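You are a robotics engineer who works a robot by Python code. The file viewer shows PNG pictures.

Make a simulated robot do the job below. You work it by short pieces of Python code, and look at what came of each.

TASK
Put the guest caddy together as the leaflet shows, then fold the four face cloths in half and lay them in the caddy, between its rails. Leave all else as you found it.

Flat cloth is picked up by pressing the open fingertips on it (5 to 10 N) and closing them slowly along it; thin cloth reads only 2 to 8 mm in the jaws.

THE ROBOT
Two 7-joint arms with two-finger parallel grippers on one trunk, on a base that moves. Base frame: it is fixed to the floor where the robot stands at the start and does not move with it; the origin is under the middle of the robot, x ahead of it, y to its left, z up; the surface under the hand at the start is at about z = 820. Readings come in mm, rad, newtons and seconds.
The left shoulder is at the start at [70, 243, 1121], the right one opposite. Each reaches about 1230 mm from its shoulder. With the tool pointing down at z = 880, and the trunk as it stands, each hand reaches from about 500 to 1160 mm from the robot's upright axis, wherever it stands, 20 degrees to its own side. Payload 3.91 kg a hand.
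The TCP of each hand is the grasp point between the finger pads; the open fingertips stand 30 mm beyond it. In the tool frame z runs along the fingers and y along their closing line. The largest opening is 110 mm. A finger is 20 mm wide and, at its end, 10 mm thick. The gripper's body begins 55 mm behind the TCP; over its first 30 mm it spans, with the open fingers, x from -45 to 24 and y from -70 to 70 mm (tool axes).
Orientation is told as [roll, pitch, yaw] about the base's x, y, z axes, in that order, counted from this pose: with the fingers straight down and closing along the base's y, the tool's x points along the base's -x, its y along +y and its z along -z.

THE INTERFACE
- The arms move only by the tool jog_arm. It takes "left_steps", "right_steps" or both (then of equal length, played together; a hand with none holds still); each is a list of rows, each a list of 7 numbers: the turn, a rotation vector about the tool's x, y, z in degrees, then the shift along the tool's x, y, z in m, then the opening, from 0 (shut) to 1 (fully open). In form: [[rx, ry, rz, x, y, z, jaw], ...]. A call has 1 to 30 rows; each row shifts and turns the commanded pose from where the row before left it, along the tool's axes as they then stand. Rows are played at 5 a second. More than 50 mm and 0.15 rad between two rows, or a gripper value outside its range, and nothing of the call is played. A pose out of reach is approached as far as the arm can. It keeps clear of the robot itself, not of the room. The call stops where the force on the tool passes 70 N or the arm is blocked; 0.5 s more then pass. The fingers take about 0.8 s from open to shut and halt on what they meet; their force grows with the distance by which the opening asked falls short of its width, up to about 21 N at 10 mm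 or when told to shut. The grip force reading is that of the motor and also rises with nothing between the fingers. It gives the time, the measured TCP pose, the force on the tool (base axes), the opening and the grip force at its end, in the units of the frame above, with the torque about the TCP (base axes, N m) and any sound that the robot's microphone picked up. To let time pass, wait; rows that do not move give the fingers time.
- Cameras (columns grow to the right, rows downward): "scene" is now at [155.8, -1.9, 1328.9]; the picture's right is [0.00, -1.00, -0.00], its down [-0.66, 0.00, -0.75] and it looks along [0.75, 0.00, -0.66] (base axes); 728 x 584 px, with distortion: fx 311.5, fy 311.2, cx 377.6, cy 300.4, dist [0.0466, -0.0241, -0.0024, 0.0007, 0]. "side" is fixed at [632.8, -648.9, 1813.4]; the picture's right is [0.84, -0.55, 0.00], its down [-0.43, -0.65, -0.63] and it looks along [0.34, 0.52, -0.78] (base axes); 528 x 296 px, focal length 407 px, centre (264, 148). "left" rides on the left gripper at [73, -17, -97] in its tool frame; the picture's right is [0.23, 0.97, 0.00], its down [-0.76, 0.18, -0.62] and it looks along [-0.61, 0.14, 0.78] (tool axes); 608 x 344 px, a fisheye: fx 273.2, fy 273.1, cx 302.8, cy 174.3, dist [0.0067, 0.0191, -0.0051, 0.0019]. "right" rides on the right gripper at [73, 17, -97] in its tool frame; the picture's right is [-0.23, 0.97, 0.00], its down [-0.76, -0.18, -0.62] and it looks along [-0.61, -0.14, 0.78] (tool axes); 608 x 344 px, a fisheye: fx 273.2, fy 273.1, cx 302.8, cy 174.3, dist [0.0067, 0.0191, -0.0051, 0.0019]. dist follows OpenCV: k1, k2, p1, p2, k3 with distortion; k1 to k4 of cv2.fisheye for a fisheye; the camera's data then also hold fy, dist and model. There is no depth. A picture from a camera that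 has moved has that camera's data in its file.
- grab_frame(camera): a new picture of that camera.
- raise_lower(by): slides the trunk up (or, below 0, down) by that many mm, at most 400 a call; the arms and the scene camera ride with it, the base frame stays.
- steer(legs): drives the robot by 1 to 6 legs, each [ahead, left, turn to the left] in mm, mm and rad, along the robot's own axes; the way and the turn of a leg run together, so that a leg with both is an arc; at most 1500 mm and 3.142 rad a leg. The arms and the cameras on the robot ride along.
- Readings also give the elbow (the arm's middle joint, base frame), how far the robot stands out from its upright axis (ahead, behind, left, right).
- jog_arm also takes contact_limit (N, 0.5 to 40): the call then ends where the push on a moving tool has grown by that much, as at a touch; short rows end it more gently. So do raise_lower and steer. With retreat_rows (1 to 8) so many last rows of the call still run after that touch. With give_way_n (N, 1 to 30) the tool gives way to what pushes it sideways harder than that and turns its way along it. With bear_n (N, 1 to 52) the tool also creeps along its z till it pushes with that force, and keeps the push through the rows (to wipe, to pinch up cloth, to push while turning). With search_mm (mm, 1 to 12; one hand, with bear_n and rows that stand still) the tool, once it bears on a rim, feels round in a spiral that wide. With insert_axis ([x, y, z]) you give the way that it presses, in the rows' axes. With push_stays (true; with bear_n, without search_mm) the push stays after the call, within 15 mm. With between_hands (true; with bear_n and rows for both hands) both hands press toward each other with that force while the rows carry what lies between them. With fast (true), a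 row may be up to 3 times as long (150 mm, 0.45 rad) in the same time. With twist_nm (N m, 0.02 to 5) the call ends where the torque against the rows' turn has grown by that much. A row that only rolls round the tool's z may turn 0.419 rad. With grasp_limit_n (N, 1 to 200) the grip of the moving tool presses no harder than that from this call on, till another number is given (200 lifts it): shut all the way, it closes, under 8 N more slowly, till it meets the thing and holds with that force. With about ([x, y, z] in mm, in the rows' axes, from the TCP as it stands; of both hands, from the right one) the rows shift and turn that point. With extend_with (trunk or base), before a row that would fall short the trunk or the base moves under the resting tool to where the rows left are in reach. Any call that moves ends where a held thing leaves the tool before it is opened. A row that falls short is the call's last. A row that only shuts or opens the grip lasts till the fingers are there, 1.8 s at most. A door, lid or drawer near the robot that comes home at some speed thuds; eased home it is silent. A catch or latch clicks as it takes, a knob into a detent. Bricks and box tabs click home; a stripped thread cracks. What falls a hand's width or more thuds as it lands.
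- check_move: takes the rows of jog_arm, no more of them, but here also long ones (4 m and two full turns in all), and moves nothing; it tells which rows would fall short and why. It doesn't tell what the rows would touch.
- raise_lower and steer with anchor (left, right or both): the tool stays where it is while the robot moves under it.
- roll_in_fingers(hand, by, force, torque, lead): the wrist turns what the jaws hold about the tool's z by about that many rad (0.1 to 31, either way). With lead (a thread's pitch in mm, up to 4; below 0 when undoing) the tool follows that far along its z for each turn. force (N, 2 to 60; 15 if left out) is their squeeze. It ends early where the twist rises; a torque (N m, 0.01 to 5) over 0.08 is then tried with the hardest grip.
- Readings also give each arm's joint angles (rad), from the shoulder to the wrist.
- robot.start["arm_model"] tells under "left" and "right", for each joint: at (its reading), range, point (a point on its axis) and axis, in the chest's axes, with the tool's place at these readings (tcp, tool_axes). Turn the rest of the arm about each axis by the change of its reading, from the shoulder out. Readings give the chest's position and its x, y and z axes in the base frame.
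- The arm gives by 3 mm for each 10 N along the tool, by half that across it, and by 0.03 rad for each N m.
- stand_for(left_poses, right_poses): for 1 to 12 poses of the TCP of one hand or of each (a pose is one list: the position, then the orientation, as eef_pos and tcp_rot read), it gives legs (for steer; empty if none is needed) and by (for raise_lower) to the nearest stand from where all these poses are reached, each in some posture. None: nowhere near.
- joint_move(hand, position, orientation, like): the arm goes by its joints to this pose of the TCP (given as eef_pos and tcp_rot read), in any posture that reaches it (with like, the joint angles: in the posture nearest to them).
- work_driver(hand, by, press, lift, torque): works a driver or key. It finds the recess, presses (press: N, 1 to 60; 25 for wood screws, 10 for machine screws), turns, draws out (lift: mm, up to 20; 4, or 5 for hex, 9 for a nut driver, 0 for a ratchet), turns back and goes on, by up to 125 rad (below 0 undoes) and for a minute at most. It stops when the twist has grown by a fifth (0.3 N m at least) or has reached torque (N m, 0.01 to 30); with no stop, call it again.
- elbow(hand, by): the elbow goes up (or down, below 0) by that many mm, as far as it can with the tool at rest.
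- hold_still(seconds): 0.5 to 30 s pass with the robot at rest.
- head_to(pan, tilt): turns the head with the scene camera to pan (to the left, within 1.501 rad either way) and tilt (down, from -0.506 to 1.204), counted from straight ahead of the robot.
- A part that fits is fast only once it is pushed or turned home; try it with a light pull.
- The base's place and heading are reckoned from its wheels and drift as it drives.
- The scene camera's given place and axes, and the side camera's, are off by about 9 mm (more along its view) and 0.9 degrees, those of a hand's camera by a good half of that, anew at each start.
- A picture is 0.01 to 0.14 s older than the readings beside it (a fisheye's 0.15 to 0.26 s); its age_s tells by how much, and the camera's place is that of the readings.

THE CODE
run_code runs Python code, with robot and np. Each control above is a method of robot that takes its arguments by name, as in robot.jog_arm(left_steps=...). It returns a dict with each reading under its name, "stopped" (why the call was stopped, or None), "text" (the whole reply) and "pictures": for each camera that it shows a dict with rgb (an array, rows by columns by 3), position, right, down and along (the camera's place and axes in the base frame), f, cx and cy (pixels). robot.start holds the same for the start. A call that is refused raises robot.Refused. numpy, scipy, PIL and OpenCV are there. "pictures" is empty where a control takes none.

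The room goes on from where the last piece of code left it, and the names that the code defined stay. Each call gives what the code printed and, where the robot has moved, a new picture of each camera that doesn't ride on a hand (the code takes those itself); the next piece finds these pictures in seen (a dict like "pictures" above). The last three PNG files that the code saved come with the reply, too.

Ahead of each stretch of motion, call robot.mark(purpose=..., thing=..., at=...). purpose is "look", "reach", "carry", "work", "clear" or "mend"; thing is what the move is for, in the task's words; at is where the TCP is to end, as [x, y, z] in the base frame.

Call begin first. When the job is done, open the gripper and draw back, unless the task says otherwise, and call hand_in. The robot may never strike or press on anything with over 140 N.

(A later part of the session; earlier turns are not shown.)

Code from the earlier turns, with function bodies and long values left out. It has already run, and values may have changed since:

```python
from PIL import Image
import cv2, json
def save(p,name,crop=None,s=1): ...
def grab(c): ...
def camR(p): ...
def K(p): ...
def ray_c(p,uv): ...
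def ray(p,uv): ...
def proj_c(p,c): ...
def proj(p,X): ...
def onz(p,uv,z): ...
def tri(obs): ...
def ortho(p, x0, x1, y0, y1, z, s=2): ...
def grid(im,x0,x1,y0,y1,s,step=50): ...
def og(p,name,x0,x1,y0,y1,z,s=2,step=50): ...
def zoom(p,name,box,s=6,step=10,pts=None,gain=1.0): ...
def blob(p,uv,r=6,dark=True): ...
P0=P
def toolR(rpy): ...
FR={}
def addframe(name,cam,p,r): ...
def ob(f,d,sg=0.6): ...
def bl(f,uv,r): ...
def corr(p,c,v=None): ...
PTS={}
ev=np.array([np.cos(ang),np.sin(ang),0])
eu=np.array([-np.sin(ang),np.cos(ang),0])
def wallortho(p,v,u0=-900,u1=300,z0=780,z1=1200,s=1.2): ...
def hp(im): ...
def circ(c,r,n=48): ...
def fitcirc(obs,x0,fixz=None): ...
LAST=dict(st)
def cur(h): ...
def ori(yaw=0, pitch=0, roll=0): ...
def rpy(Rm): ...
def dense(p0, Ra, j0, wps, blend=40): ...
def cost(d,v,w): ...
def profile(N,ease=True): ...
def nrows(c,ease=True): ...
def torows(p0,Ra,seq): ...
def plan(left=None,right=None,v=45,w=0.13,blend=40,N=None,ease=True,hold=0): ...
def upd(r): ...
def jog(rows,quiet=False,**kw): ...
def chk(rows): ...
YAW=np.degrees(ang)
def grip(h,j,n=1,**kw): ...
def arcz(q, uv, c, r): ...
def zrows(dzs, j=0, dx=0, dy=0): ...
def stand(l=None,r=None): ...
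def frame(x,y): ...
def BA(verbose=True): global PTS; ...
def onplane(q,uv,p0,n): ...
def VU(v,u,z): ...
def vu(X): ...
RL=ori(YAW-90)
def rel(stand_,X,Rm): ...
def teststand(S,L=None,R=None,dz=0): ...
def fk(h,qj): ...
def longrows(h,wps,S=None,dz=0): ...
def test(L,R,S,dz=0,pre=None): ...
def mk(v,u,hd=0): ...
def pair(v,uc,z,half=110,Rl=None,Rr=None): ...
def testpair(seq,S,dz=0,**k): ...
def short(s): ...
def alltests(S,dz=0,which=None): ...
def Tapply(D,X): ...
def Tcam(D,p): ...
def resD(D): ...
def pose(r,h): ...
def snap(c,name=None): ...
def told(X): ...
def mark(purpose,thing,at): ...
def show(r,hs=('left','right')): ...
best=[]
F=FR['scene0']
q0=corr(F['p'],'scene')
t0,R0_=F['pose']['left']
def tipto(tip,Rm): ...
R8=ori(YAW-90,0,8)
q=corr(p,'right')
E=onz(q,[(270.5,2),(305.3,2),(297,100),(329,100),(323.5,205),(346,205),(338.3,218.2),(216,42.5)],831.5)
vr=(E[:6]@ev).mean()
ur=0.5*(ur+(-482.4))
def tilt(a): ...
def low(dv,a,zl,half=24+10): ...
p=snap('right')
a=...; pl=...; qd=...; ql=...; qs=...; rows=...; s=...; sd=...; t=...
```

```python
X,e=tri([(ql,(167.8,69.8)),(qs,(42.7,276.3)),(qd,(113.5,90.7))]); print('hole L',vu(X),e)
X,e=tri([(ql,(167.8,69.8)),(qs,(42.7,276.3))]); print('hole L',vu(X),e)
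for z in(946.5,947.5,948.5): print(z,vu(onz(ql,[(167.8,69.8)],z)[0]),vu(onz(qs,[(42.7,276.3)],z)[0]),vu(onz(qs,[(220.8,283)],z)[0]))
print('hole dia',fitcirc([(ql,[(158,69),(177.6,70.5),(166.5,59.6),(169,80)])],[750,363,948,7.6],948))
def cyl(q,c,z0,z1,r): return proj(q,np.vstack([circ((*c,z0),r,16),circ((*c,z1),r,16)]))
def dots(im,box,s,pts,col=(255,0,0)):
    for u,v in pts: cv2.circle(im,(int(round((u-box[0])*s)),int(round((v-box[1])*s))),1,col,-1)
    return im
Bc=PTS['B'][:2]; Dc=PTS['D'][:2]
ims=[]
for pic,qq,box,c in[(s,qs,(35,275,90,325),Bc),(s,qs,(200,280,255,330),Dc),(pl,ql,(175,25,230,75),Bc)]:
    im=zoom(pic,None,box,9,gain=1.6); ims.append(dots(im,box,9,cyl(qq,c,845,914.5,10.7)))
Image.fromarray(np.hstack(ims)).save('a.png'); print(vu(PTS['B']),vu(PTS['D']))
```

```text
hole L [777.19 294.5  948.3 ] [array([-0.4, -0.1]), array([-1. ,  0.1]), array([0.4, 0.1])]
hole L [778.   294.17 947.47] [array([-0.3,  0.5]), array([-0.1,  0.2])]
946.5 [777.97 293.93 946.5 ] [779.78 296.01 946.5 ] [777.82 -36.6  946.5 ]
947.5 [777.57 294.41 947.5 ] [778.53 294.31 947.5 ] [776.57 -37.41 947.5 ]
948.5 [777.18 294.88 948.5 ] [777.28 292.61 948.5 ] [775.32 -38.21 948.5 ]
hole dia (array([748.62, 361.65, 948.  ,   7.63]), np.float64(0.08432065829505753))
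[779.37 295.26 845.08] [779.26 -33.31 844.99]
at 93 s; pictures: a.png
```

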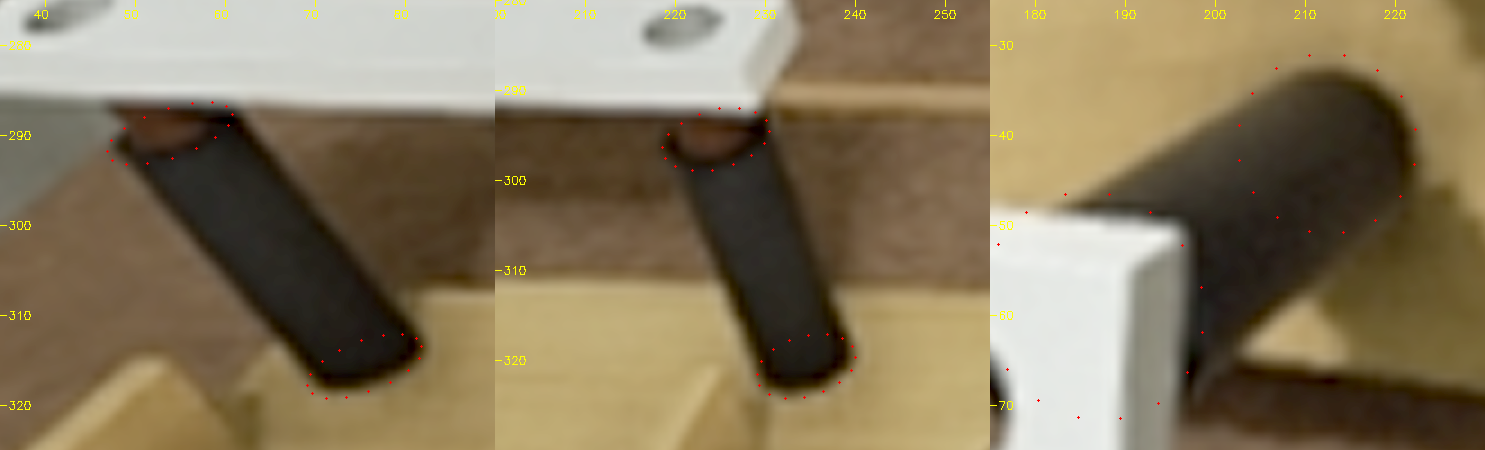

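```python
t,Rg=cur('right'); a=vu(t)
r=jog(plan(right=[(VU(a[0]+2.3,a[1]+1.5,962),RL),(VU(a[0]+2.3,a[1]+1.5,940),)],v=7,blend=2),contact_limit=8)
def railview():
    s=snap('scene'); a=zoom(s,None,(20,255,100,330),8,gain=1.3); b=zoom(s,None,(185,255,265,330),8,gain=1.3)
    Image.fromarray(np.hstack([a,b])).save('b.png')
    pl=snap('left'); zoom(pl,'a.png',(100,0,304,120),5,gain=1.2)
railview()
```

```text
right vuz [781.1 133.1 948.3] rpy [  0.    -0.29 -85.01] F [-0.1, -0.2, -0.2]  T [0.08, 0.01, -0.01] gap 25.3 20.5 elb [734.0, -298.0, 1205.0]
t 95.1 stopped: stopped in row 6 (right hand): the force on the tool changed by as much as was asked; the commanded pose now lies on the row's line, as far along as the tool got
at 95 s; pictures: scene, side, b.png, a.png
```

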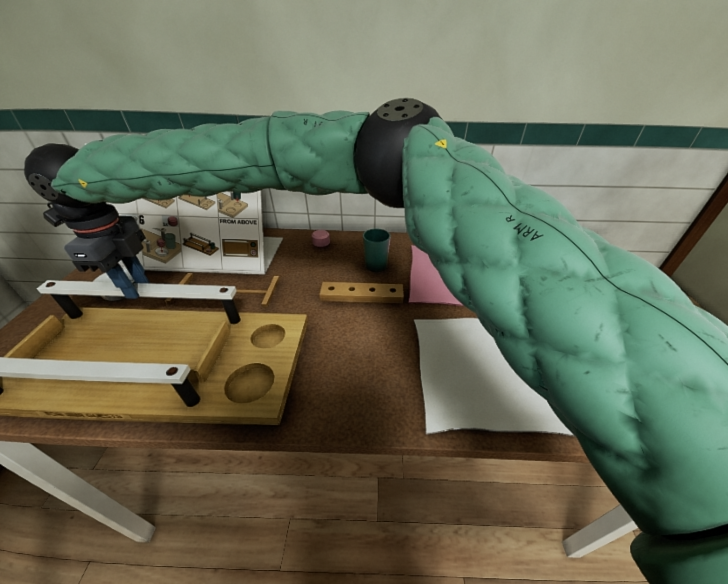

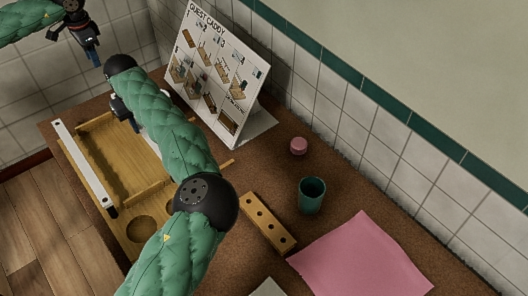

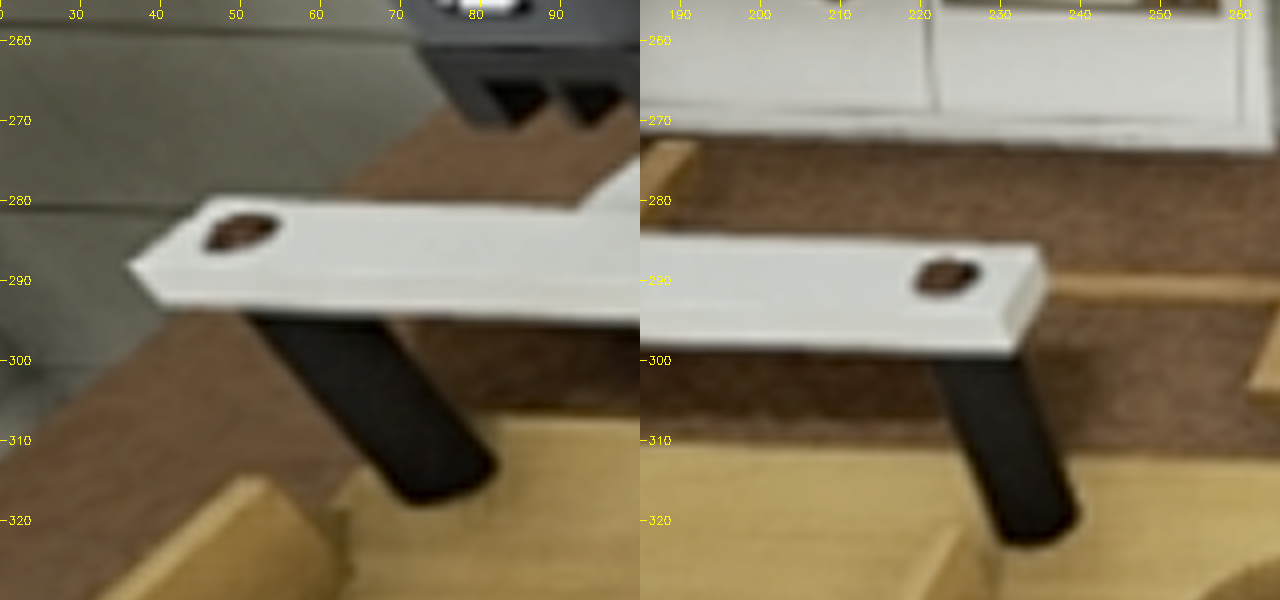

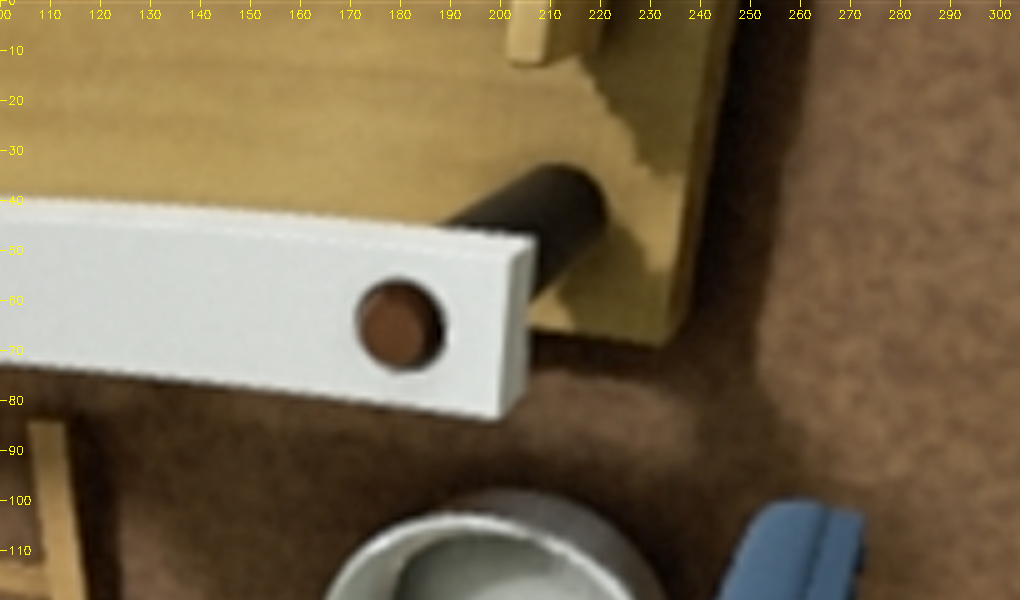

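```python
mark('work','rail',VU(781,133,946))
r=jog({'right_steps':zrows([3,3,3,0])})
t,_=cur('right'); a=vu(t)
mark('clear','rail',VU(a[0],a[1],1005))
r=jog({'right_steps':zrows([-7])+zrows([0],j=0.38)},quiet=True)
TU=vu([1062.5,-231,914]); print(TU)
mark('reach','tumbler',VU(TU[0],TU[1],893))
rows=plan(right=[(VU(a[0],a[1],1005),RL),(VU(900,-130,1010),None,0.85),(VU(TU[0],TU[1],1005),),(VU(TU[0],TU[1],965),)],blend=[25,100,30]); chk(rows)
r=jog(rows)
p=snap('right','R10'); q=corr(p,'right'); zoom(p,'a.png',(150,20,460,260),4.5,gain=1.3)
s=snap('scene','S6'); zoom(s,'b.png',(0,250,320,440),4.5,gain=1.2)
```

```text
right vuz [780.8 133.2 945.6] rpy [  0.11  -0.4  -85.01] F [-0.2, -1.3, 16.1]  T [-0.03, 0.0, 0.02] gap 25.4 21.1 elb [734.0, -297.0, 1203.0]
t 96.1 stopped: None 
[1038.12 -323.38  914.  ]
16 rows: every row is in reach
right vuz [1038.9 -323.7  962.6] rpy [ -0.     0.52 -84.89] F [-0.5, 0.4, 0.3]  T [-0.04, -0.06, 0.0] gap 93.3 0.1 elb [796.0, -662.0, 1199.0]
t 100.6 stopped: None
at 101 s; pictures: scene, side, a.png, b.png
```

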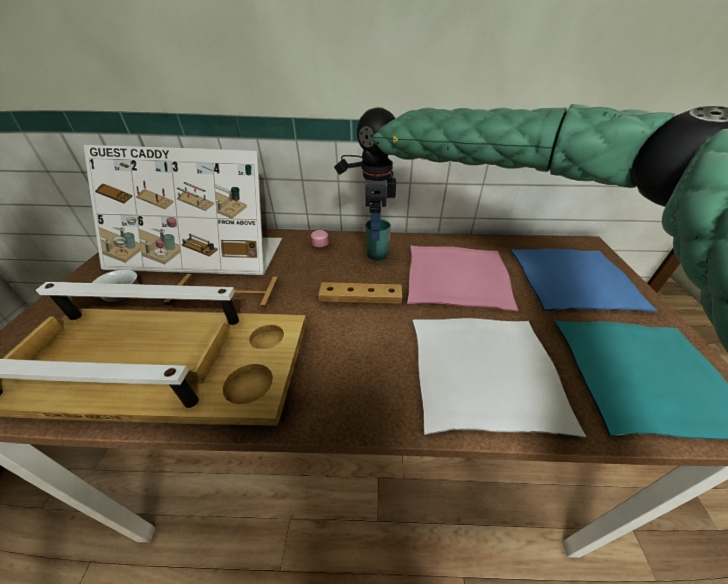

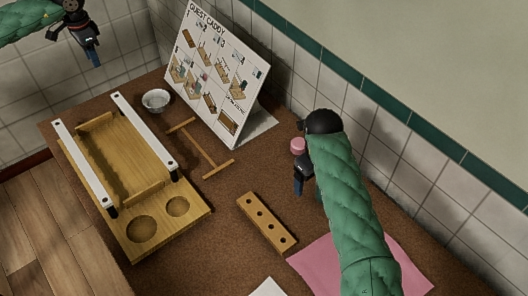

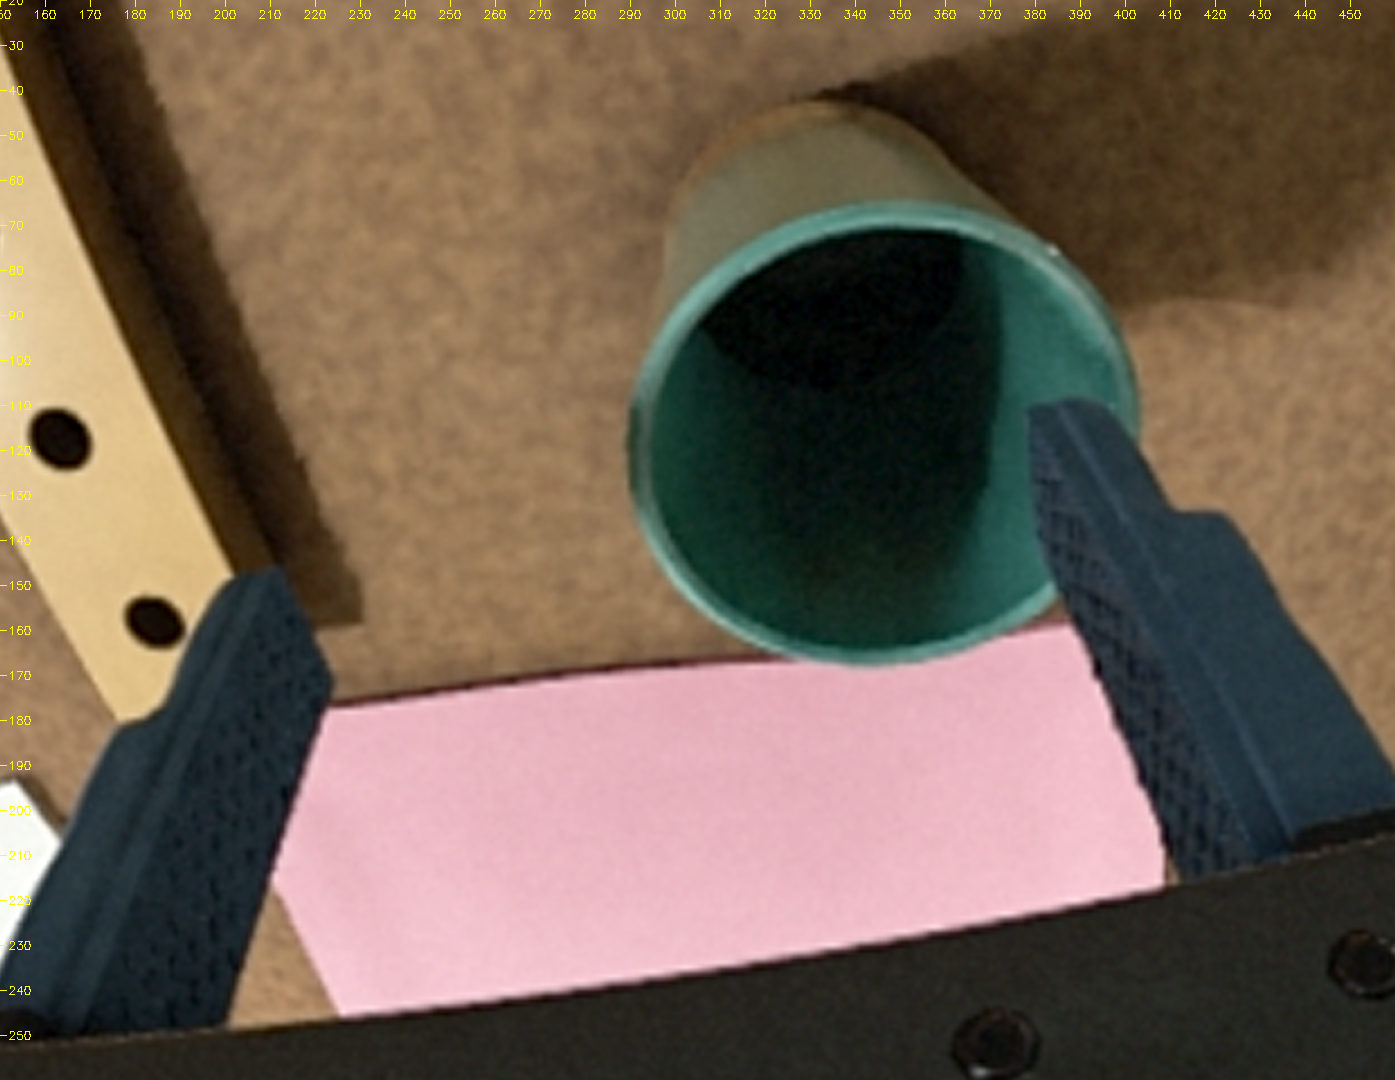

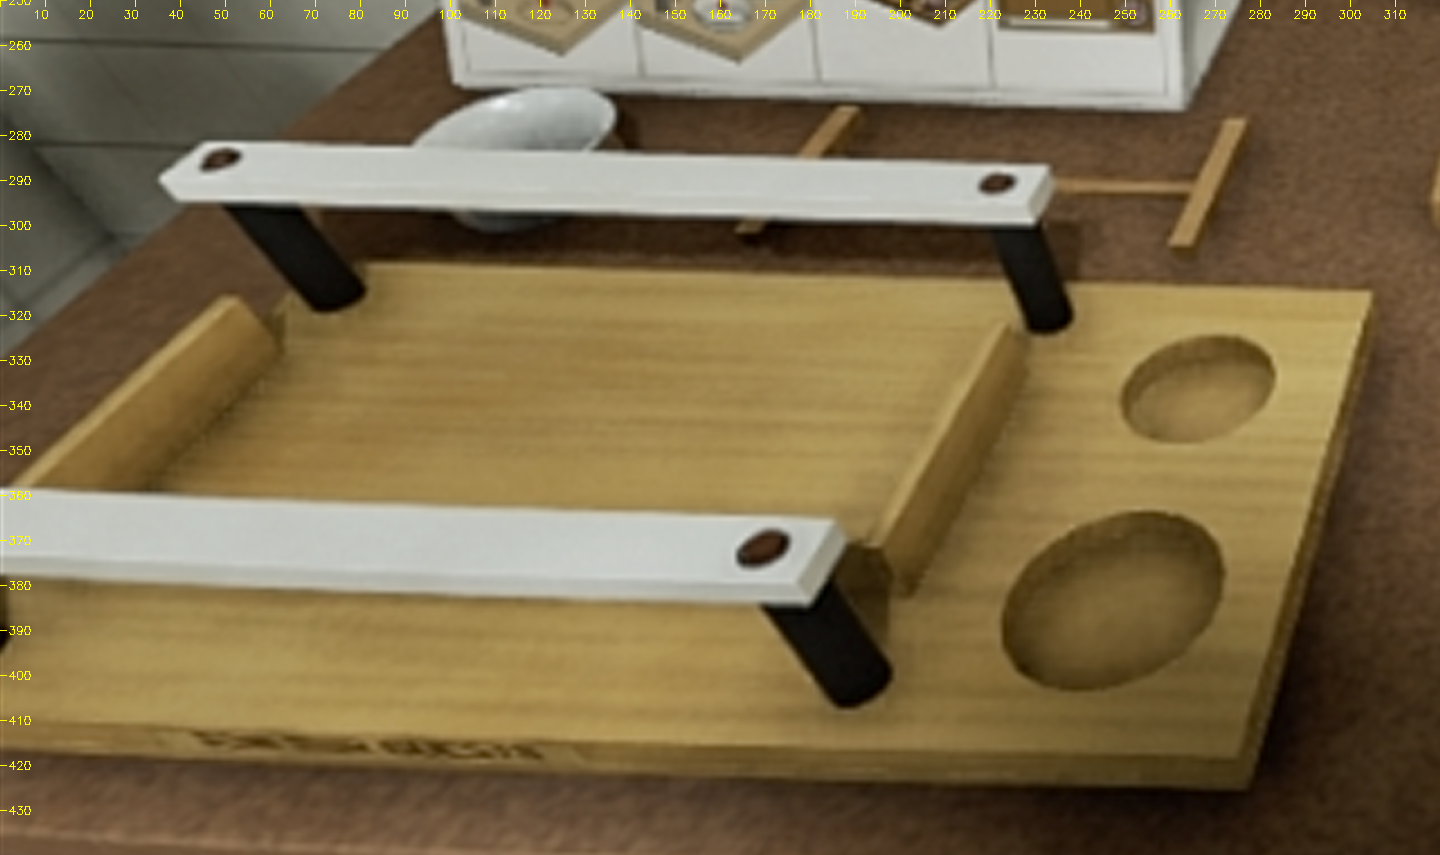

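```python
p=snap('right','R10'); q=corr(p,'right'); s=snap('scene','S6'); qs=corr(s,'scene'); sd=snap('side'); qd=corr(sd,'side')
rim=[(289.5,121),(403.5,115),(350,64.5),(344,167.8),(305,86),(390,80),(305,155),(383,156)]
for z in(910,914,918): 
    c,e=fitcirc([(q,rim)],[1095,-231,z,35],z); print(z,vu(c[:3]),c[3],e)
c,e=fitcirc([(q,[(298,72),(306,54),(318,45.5),(334,42),(350,46),(361,56)])],[1095,-231,822,30],822); print('base',vu(c[:3]),c[3],e)
print('scene base front',vu(onz(qs,[(377.3,259.3)],820)[0]))
print('rack holes',[vu(x) for x in onz(q,[(163.5,117.3),(184,158.2)],839.8)],vu(PTS['p3']),vu(PTS['p4']))
zoom(p,'a.png',(260,20,460,200),4.5,gain=1.3); zoom(s,'b.png',(300,190,440,310),8,gain=1.4)
```

```text
910 [1071.06 -332.26  910.  ] 36.82154091878597 0.7059928325384845
914 [1070.77 -330.11  914.  ] 35.85860254589 0.6875301358123238
918 [1070.48 -327.96  918.  ] 34.89566417464612 0.6690674011215663
base [1070.38 -329.5   822.  ] 31.672584006727057 0.19118116437444144
scene base front [1067.88 -331.56  820.  ]
rack holes [array([ 905.44, -320.63,  839.8 ]), array([ 904.61, -370.58,  839.8 ])] [ 905.03 -318.5   923.69] [ 905.04 -368.64  923.71]
at 101 s; pictures: a.png, b.png
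```

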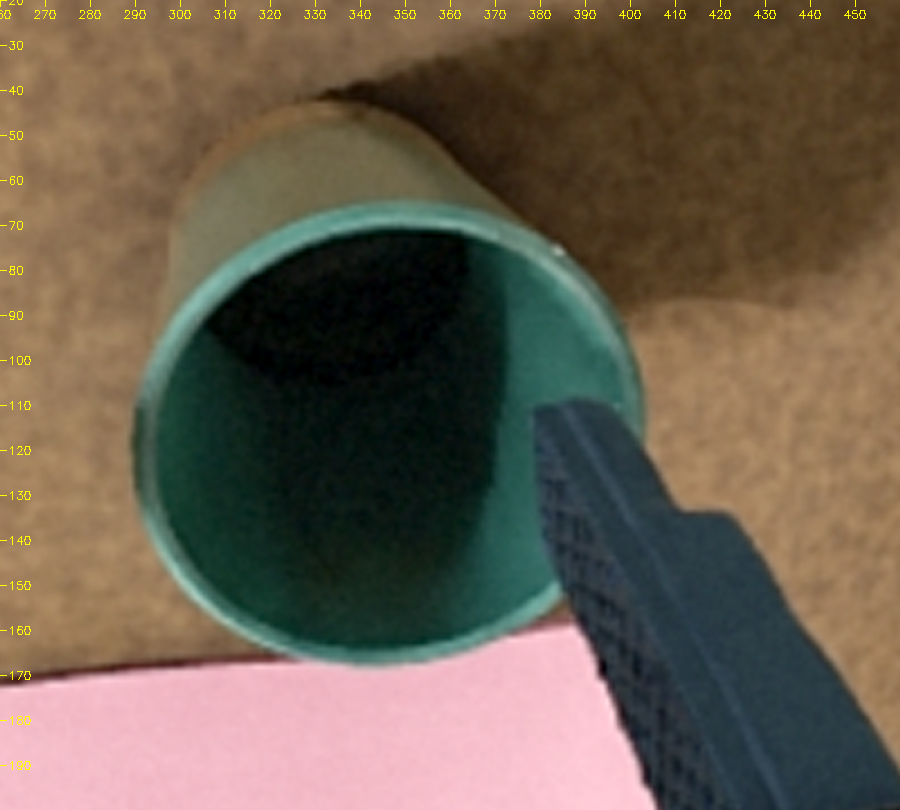

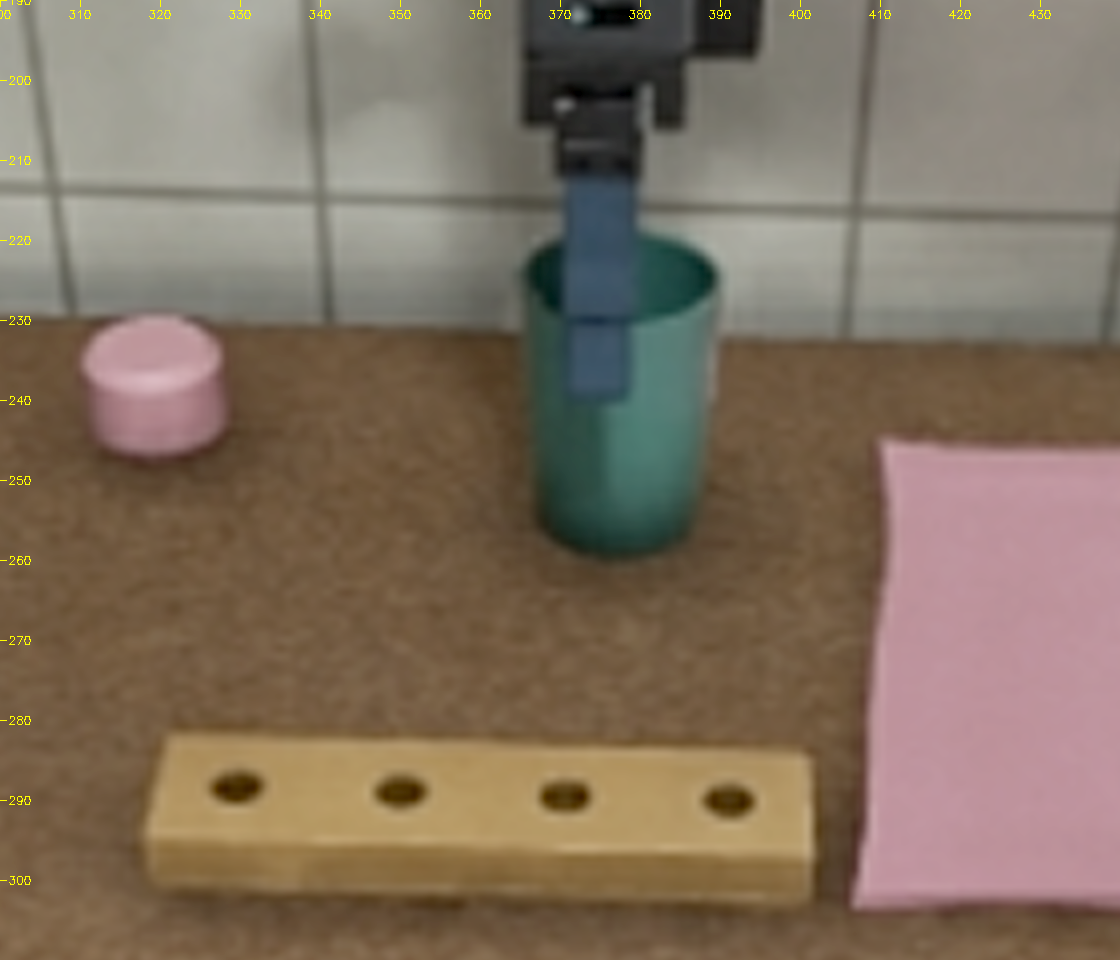

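```python
rs=[(365.3,224.5),(390,225),(377.6,219),(377.6,230.5)]
for z in(900,914,930,945): 
    c,e=fitcirc([(qs,rs)],[1095,-231,z,35],z); c2,e2=fitcirc([(q,rim)],[1095,-231,z,35],z); print(z,'scene',vu(c[:3]),c[3].round(1),'hand',vu(c2[:3]),c2[3].round(1))
q4=corr(FR['S4']['p'],'scene')
for z in(914,): c,e=fitcirc([(q4,[(361,235),(388.3,236),(374.5,228.5),(374.5,241.8)])],[1095,-231,z,35],z); print('before',vu(c[:3]),c[3],e, vu(onz(q4,[(374.5,271)],820)[0]))
print(qs['position'],q4['position'],p['age_s'],s['age_s'])
ims=[zoom(FR[k]['p'],None,(340,200,420,290),6,gain=1.4) for k in('S4','S5','S6')]
Image.fromarray(np.hstack(ims)).save('a.png')
zoom(sd,'b.png',(250,100,380,240),7,gain=1.4,pts=proj(qd,[VU(1038,-323,914),VU(1070,-330,914),VU(1100,-330,914)]))
```

```text
900 scene [1122.86 -329.99  900.  ] 34.5 hand [1071.78 -337.62  900.  ] 39.2
914 scene [1095.85 -330.31  914.  ] 33.4 hand [1070.77 -330.11  914.  ] 35.9
930 scene [1064.99 -330.68  930.  ] 32.0 hand [1069.61 -321.52  930.  ] 32.0
945 scene [1036.05 -331.02  945.  ] 30.8 hand [1068.53 -313.48  945.  ] 28.4
before [1038.57 -323.76  914.  ] 35.02956418670219 0.5570675843970392 [1009.87 -325.12  820.  ]
[ 343.54 -310.59 1318.79] [ 342.75 -310.69 1318.39] 0.19 0.026
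at 101 s; pictures: a.png, b.png
```

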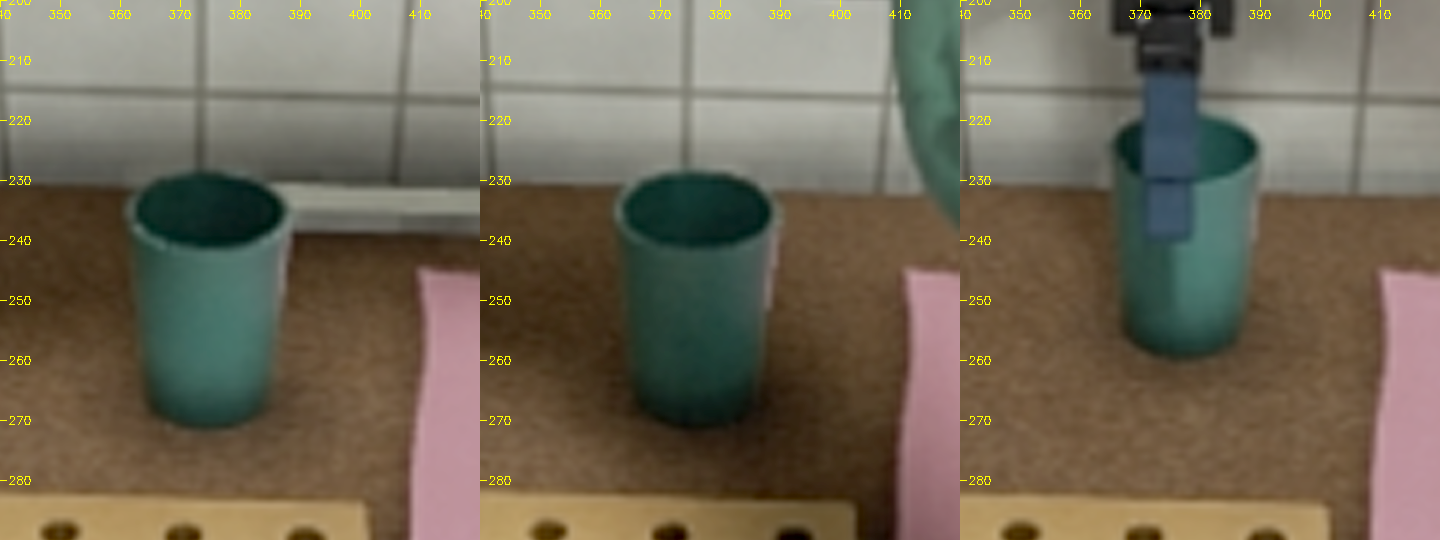

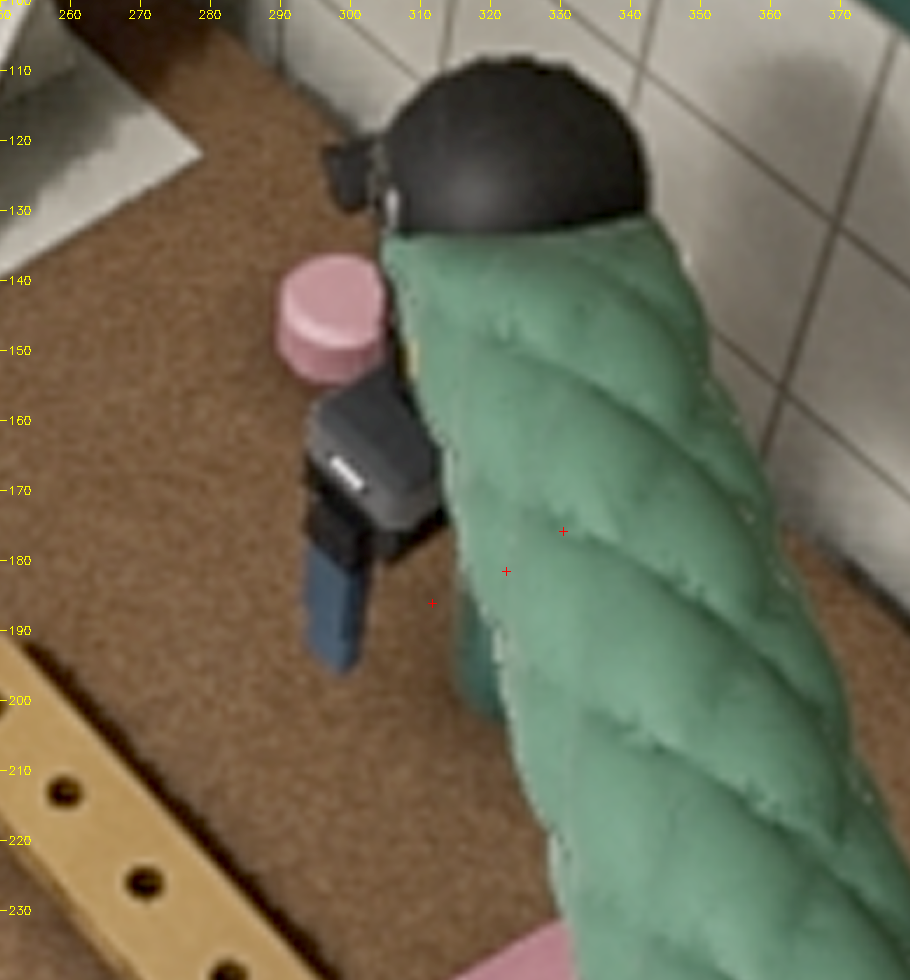

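```python
r=upd(robot.hold_still(seconds=1.0)); show(r,['right'])
p=snap('right','R10'); q=corr(p,'right'); s=snap('scene','S6'); qs=corr(s,'scene')
zoom(p,'a.png',(260,20,500,220),5,gain=1.3); zoom(s,'b.png',(300,190,440,310),8,gain=1.4)
```

```text
right vuz [1038.5 -324.1  962.6] rpy [ -0.     0.52 -84.89] F [-0.5, -0.1, 0.2] [-0.52, -0.1, 0.18] T [0.02, -0.07, 0.0] gap 93.3 0.0 elb [796.0, -663.0, 1199.0]
t 101.8 stopped: None
at 102 s; pictures: scene, side, a.png, b.png
```

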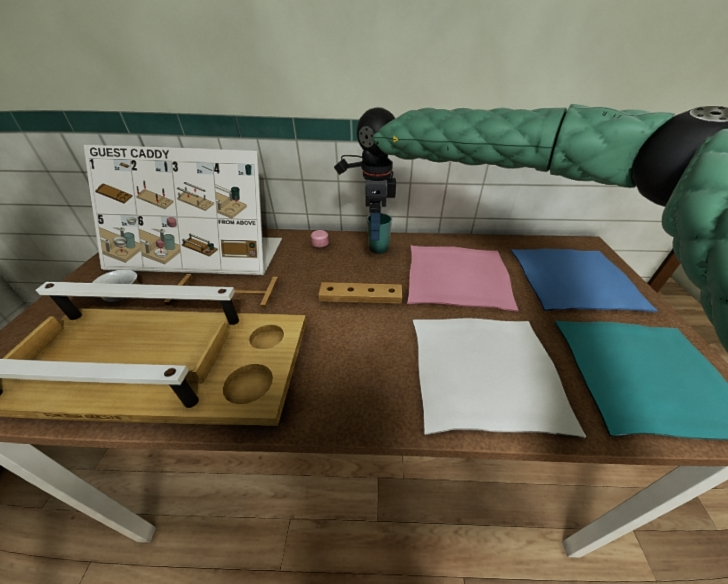

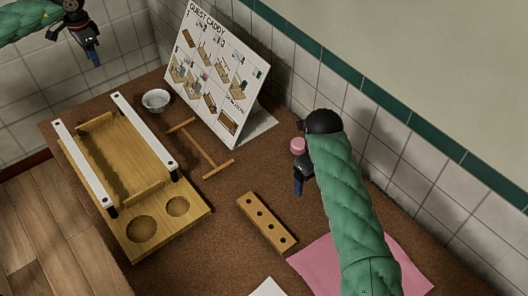

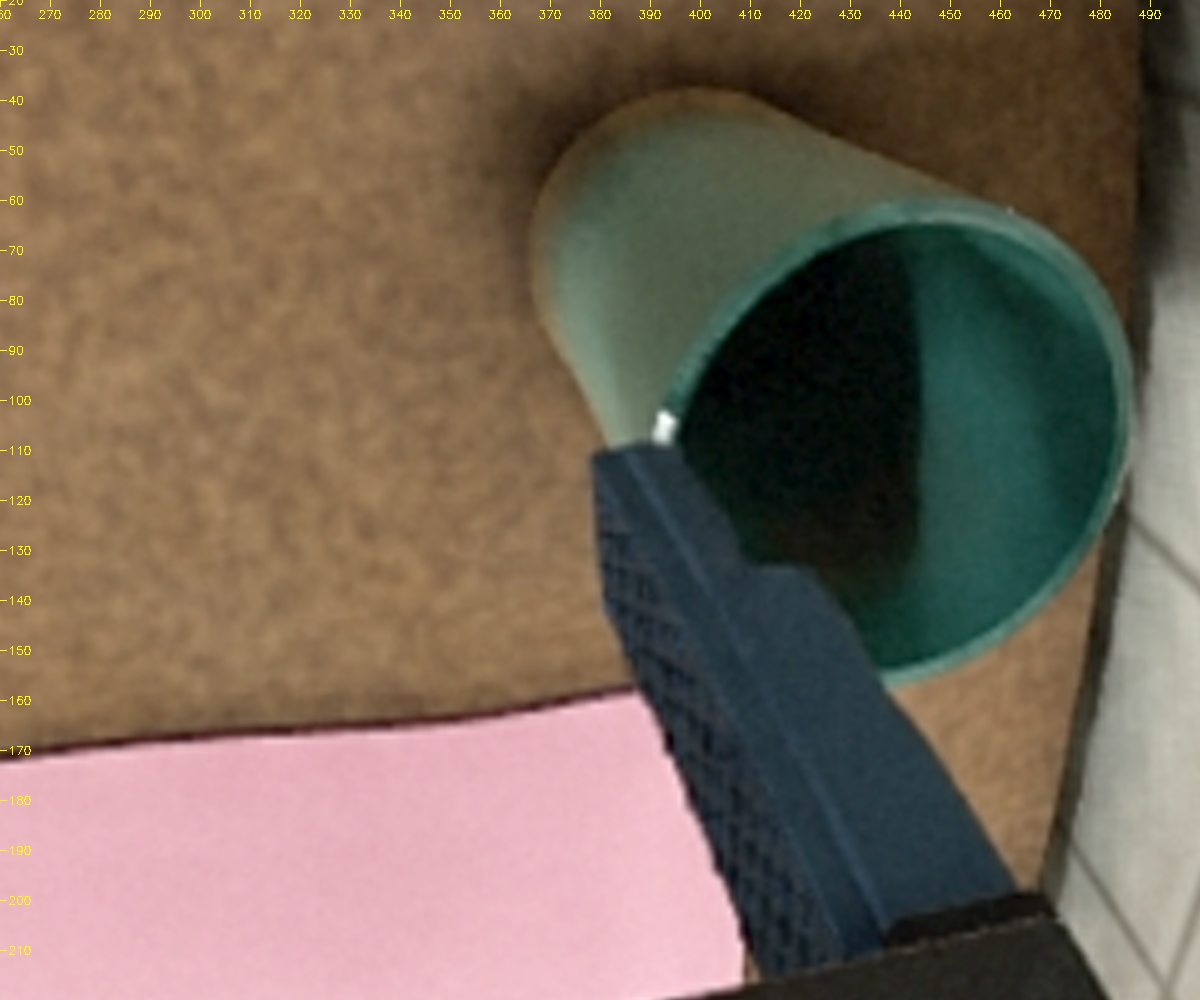

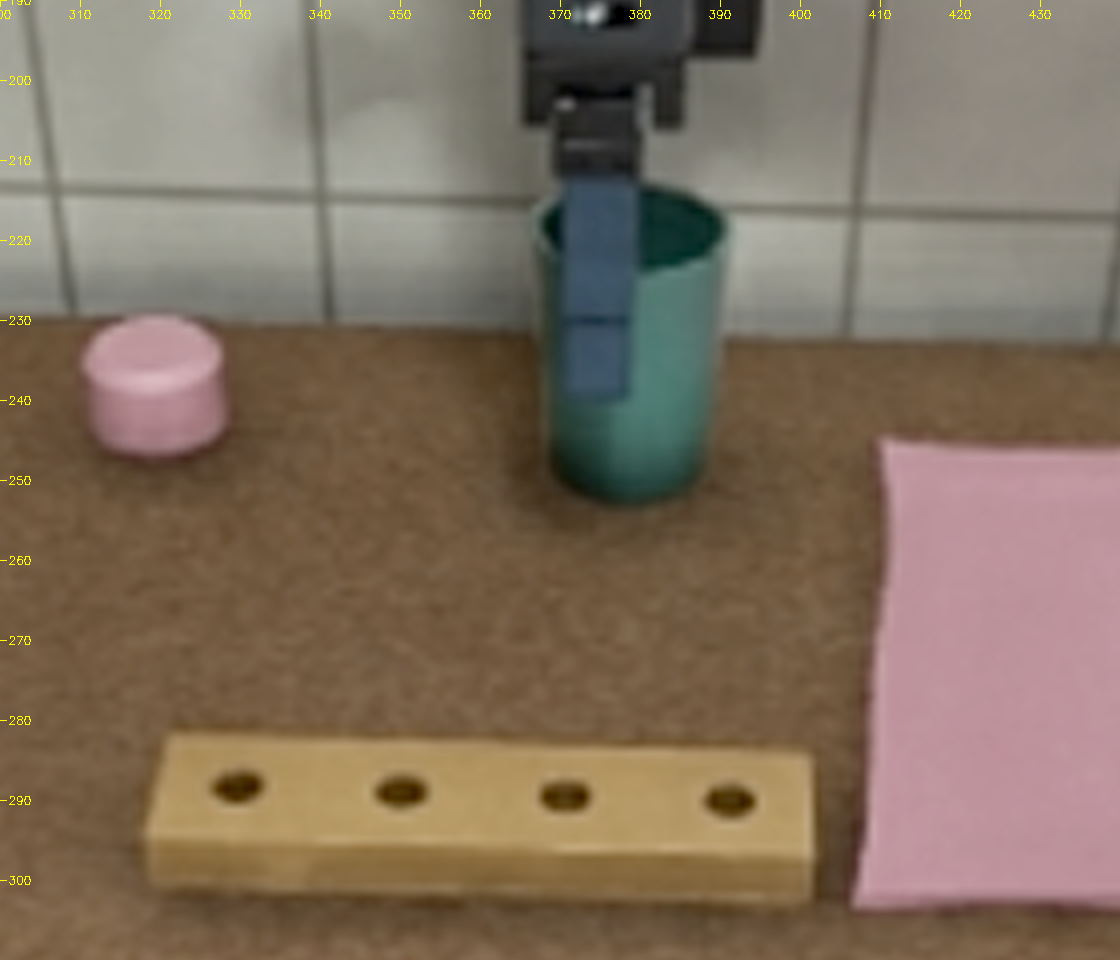

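```python
rim=[(391,104),(402,84),(420,68),(445,59.6),(468,66),(482,82),(486.3,100),(480,128),(462,148),(440,157.5)]
rs=[(367,218.3),(391,218.7),(379,213),(379,224)]
for z in(912,915,918): 
    c,e=fitcirc([(qs,rs)],[1150,-231,z,35],z); c2,e2=fitcirc([(q,rim)],[1150,-231,z,35],z); print(z,'scene',vu(c[:3]),c[3].round(1),'hand',vu(c2[:3]),c2[3].round(1),e2)
c,e=fitcirc([(q,[(366,70),(369,56),(381,43),(398,37.3),(410,39)])],[1150,-231,822,30],822); print('base',vu(c[:3]),c[3],e)
print('scene base front',vu(onz(qs,[(378.5,253)],820)[0]))
c,e=fitcirc([(qs,[(310.3,235),(328,234.5),(319,229.2),(319,239.3)])],[1150,-50,850,25],850); print('soap',vu(c[:3]),c[3],vu(onz(qs,[(319.5,247.2)],820)[0]))
```

```text
912 scene [1136.88 -332.99  912.  ] 33.9 hand [1133.43 -336.16  912.  ] 36.4 0.5104350275589198
915 scene [1130.82 -333.03  915.  ] 33.6 hand [1131.98 -334.44  915.  ] 35.6 0.5002773089987755
918 scene [1124.76 -333.08  918.  ] 33.4 hand [1130.52 -332.72  918.  ] 34.9 0.4901195899966524
base [1132.34 -333.91  822.  ] 31.348999686116823 0.3031708560750914
scene base front [1101.24 -334.07  820.  ]
soap [1149.12 -154.8   850.  ] 28.430163953099743 [1124.12 -156.39  820.  ]
at 102 s; pictures: none, as the robot has not moved
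```

```python
mark('reach','tumbler',VU(1132,-334,895))
rows=plan(right=[(VU(1132,-334,965),RL),(VU(1132,-334,925),)],blend=15,v=35); r=jog(rows)
p=snap('right'); q=corr(p,'right'); zoom(p,'a.png',(150,20,460,260),3.5,gain=1.3,pts=proj(q,circ(VU(1132,-334,915),35.5,16)))
```

```text
right vuz [1132.3 -333.5  925.1] rpy [ -0.11  -0.11 -84.89] F [-0.1, -0.2, 0.1]  T [0.03, -0.01, 0.0] gap 93.3 0.2 elb [808.0, -601.0, 1168.0]
t 103.4 stopped: None
at 103 s; pictures: scene, side, a.png
```

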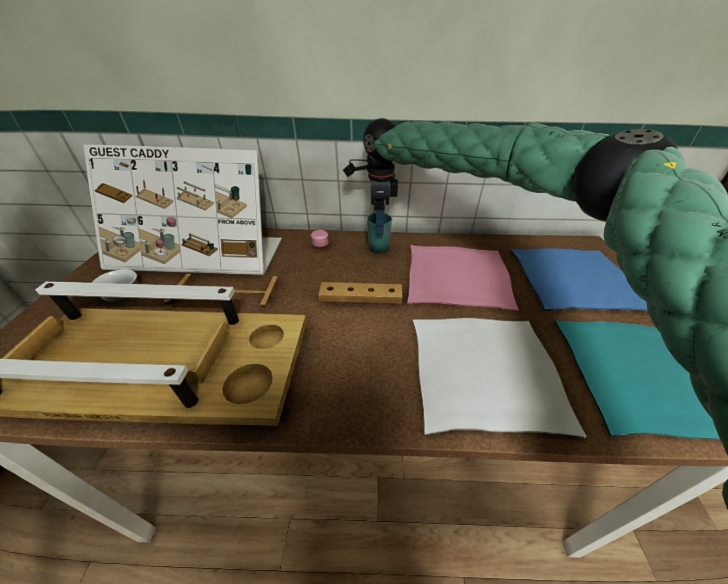

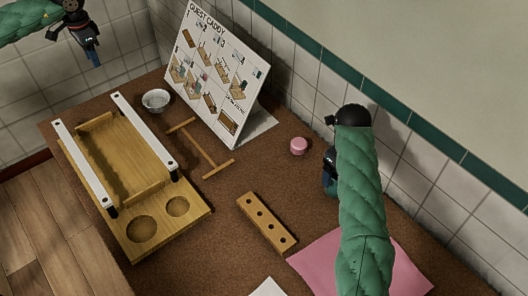

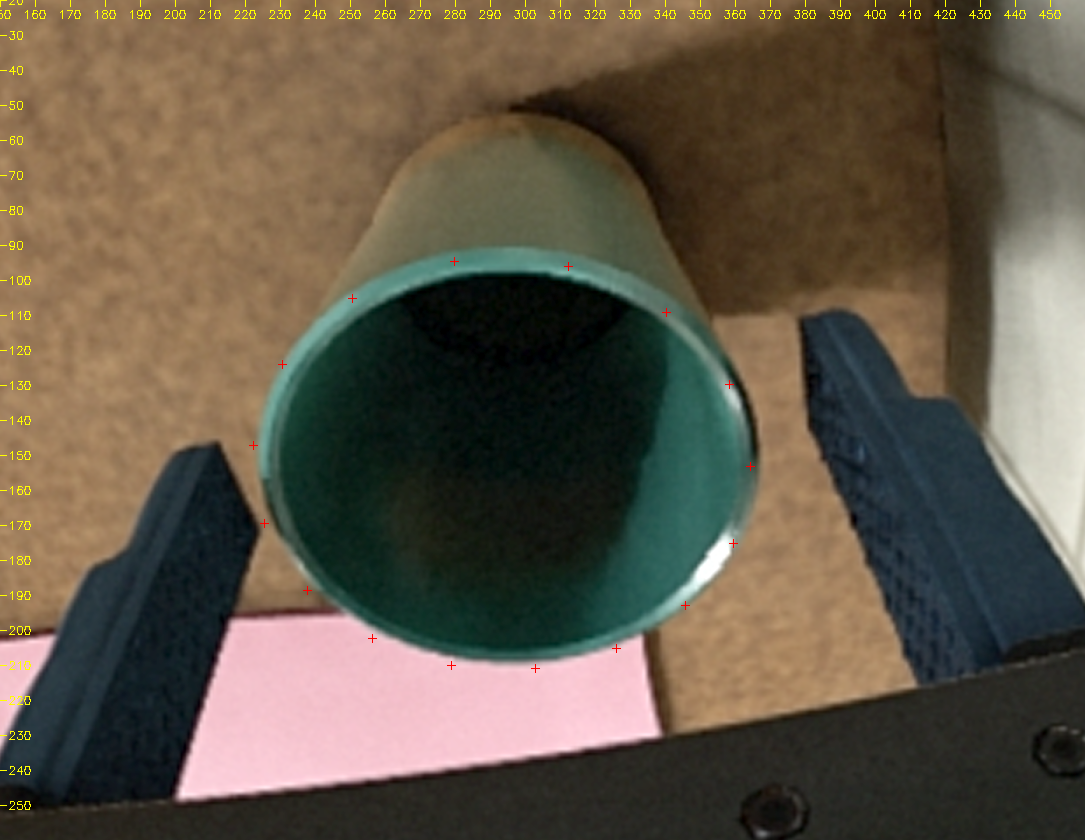

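```python
r=jog(plan(right=[(VU(1133,-332.4,895),RL)],v=25),quiet=True)
r=jog({'right_steps':[[0,0,0,0,0,0,j] for j in(0.72,0.6,0.0)]})
gz=cur('right')[0][2]; SR=vu([747.1,-47.8,845]); print(SR)
if LAST['right_finger_gap']>55:
    mark('carry','tumbler',VU(SR[0],SR[1],910))
    r=jog(plan(right=[(VU(1133,-332.4,970),),(VU(SR[0],SR[1],975),),(VU(SR[0],SR[1],gz+42),)],blend=[35,25],v=40))
    p=snap('right','R11'); q=corr(p,'right'); zoom(p,'a.png',(190,20,420,260),5,gain=1.3,pts=proj(q,circ(VU(*SR),33,16)))
    s=snap('scene'); qs=corr(s,'scene'); zoom(s,'b.png',(220,250,320,360),8,gain=1.4)
```

```text
right vuz [1132.8 -332.6  894.7] rpy [ -0.17  -0.17 -84.84] F [-0.5, 0.1, 0.1] [-0.29, -0.03, 0.14] T [0.04, -0.04, 0.02] gap 70.7 20.3 elb [809.0, -597.0, 1152.0]
t 105.7 stopped: None 
[ 740.02 -113.2   845.  ]
right vuz [ 740.7 -112.1  936. ] rpy [ -0.17  -0.29 -84.84] F [-0.7, 0.2, -1.5]  T [-0.03, -0.1, 0.0] gap 70.7 21.2 elb [800.0, -534.0, 1227.0]
t 109.4 stopped: None
at 109 s; pictures: scene, side, a.png, b.png
```

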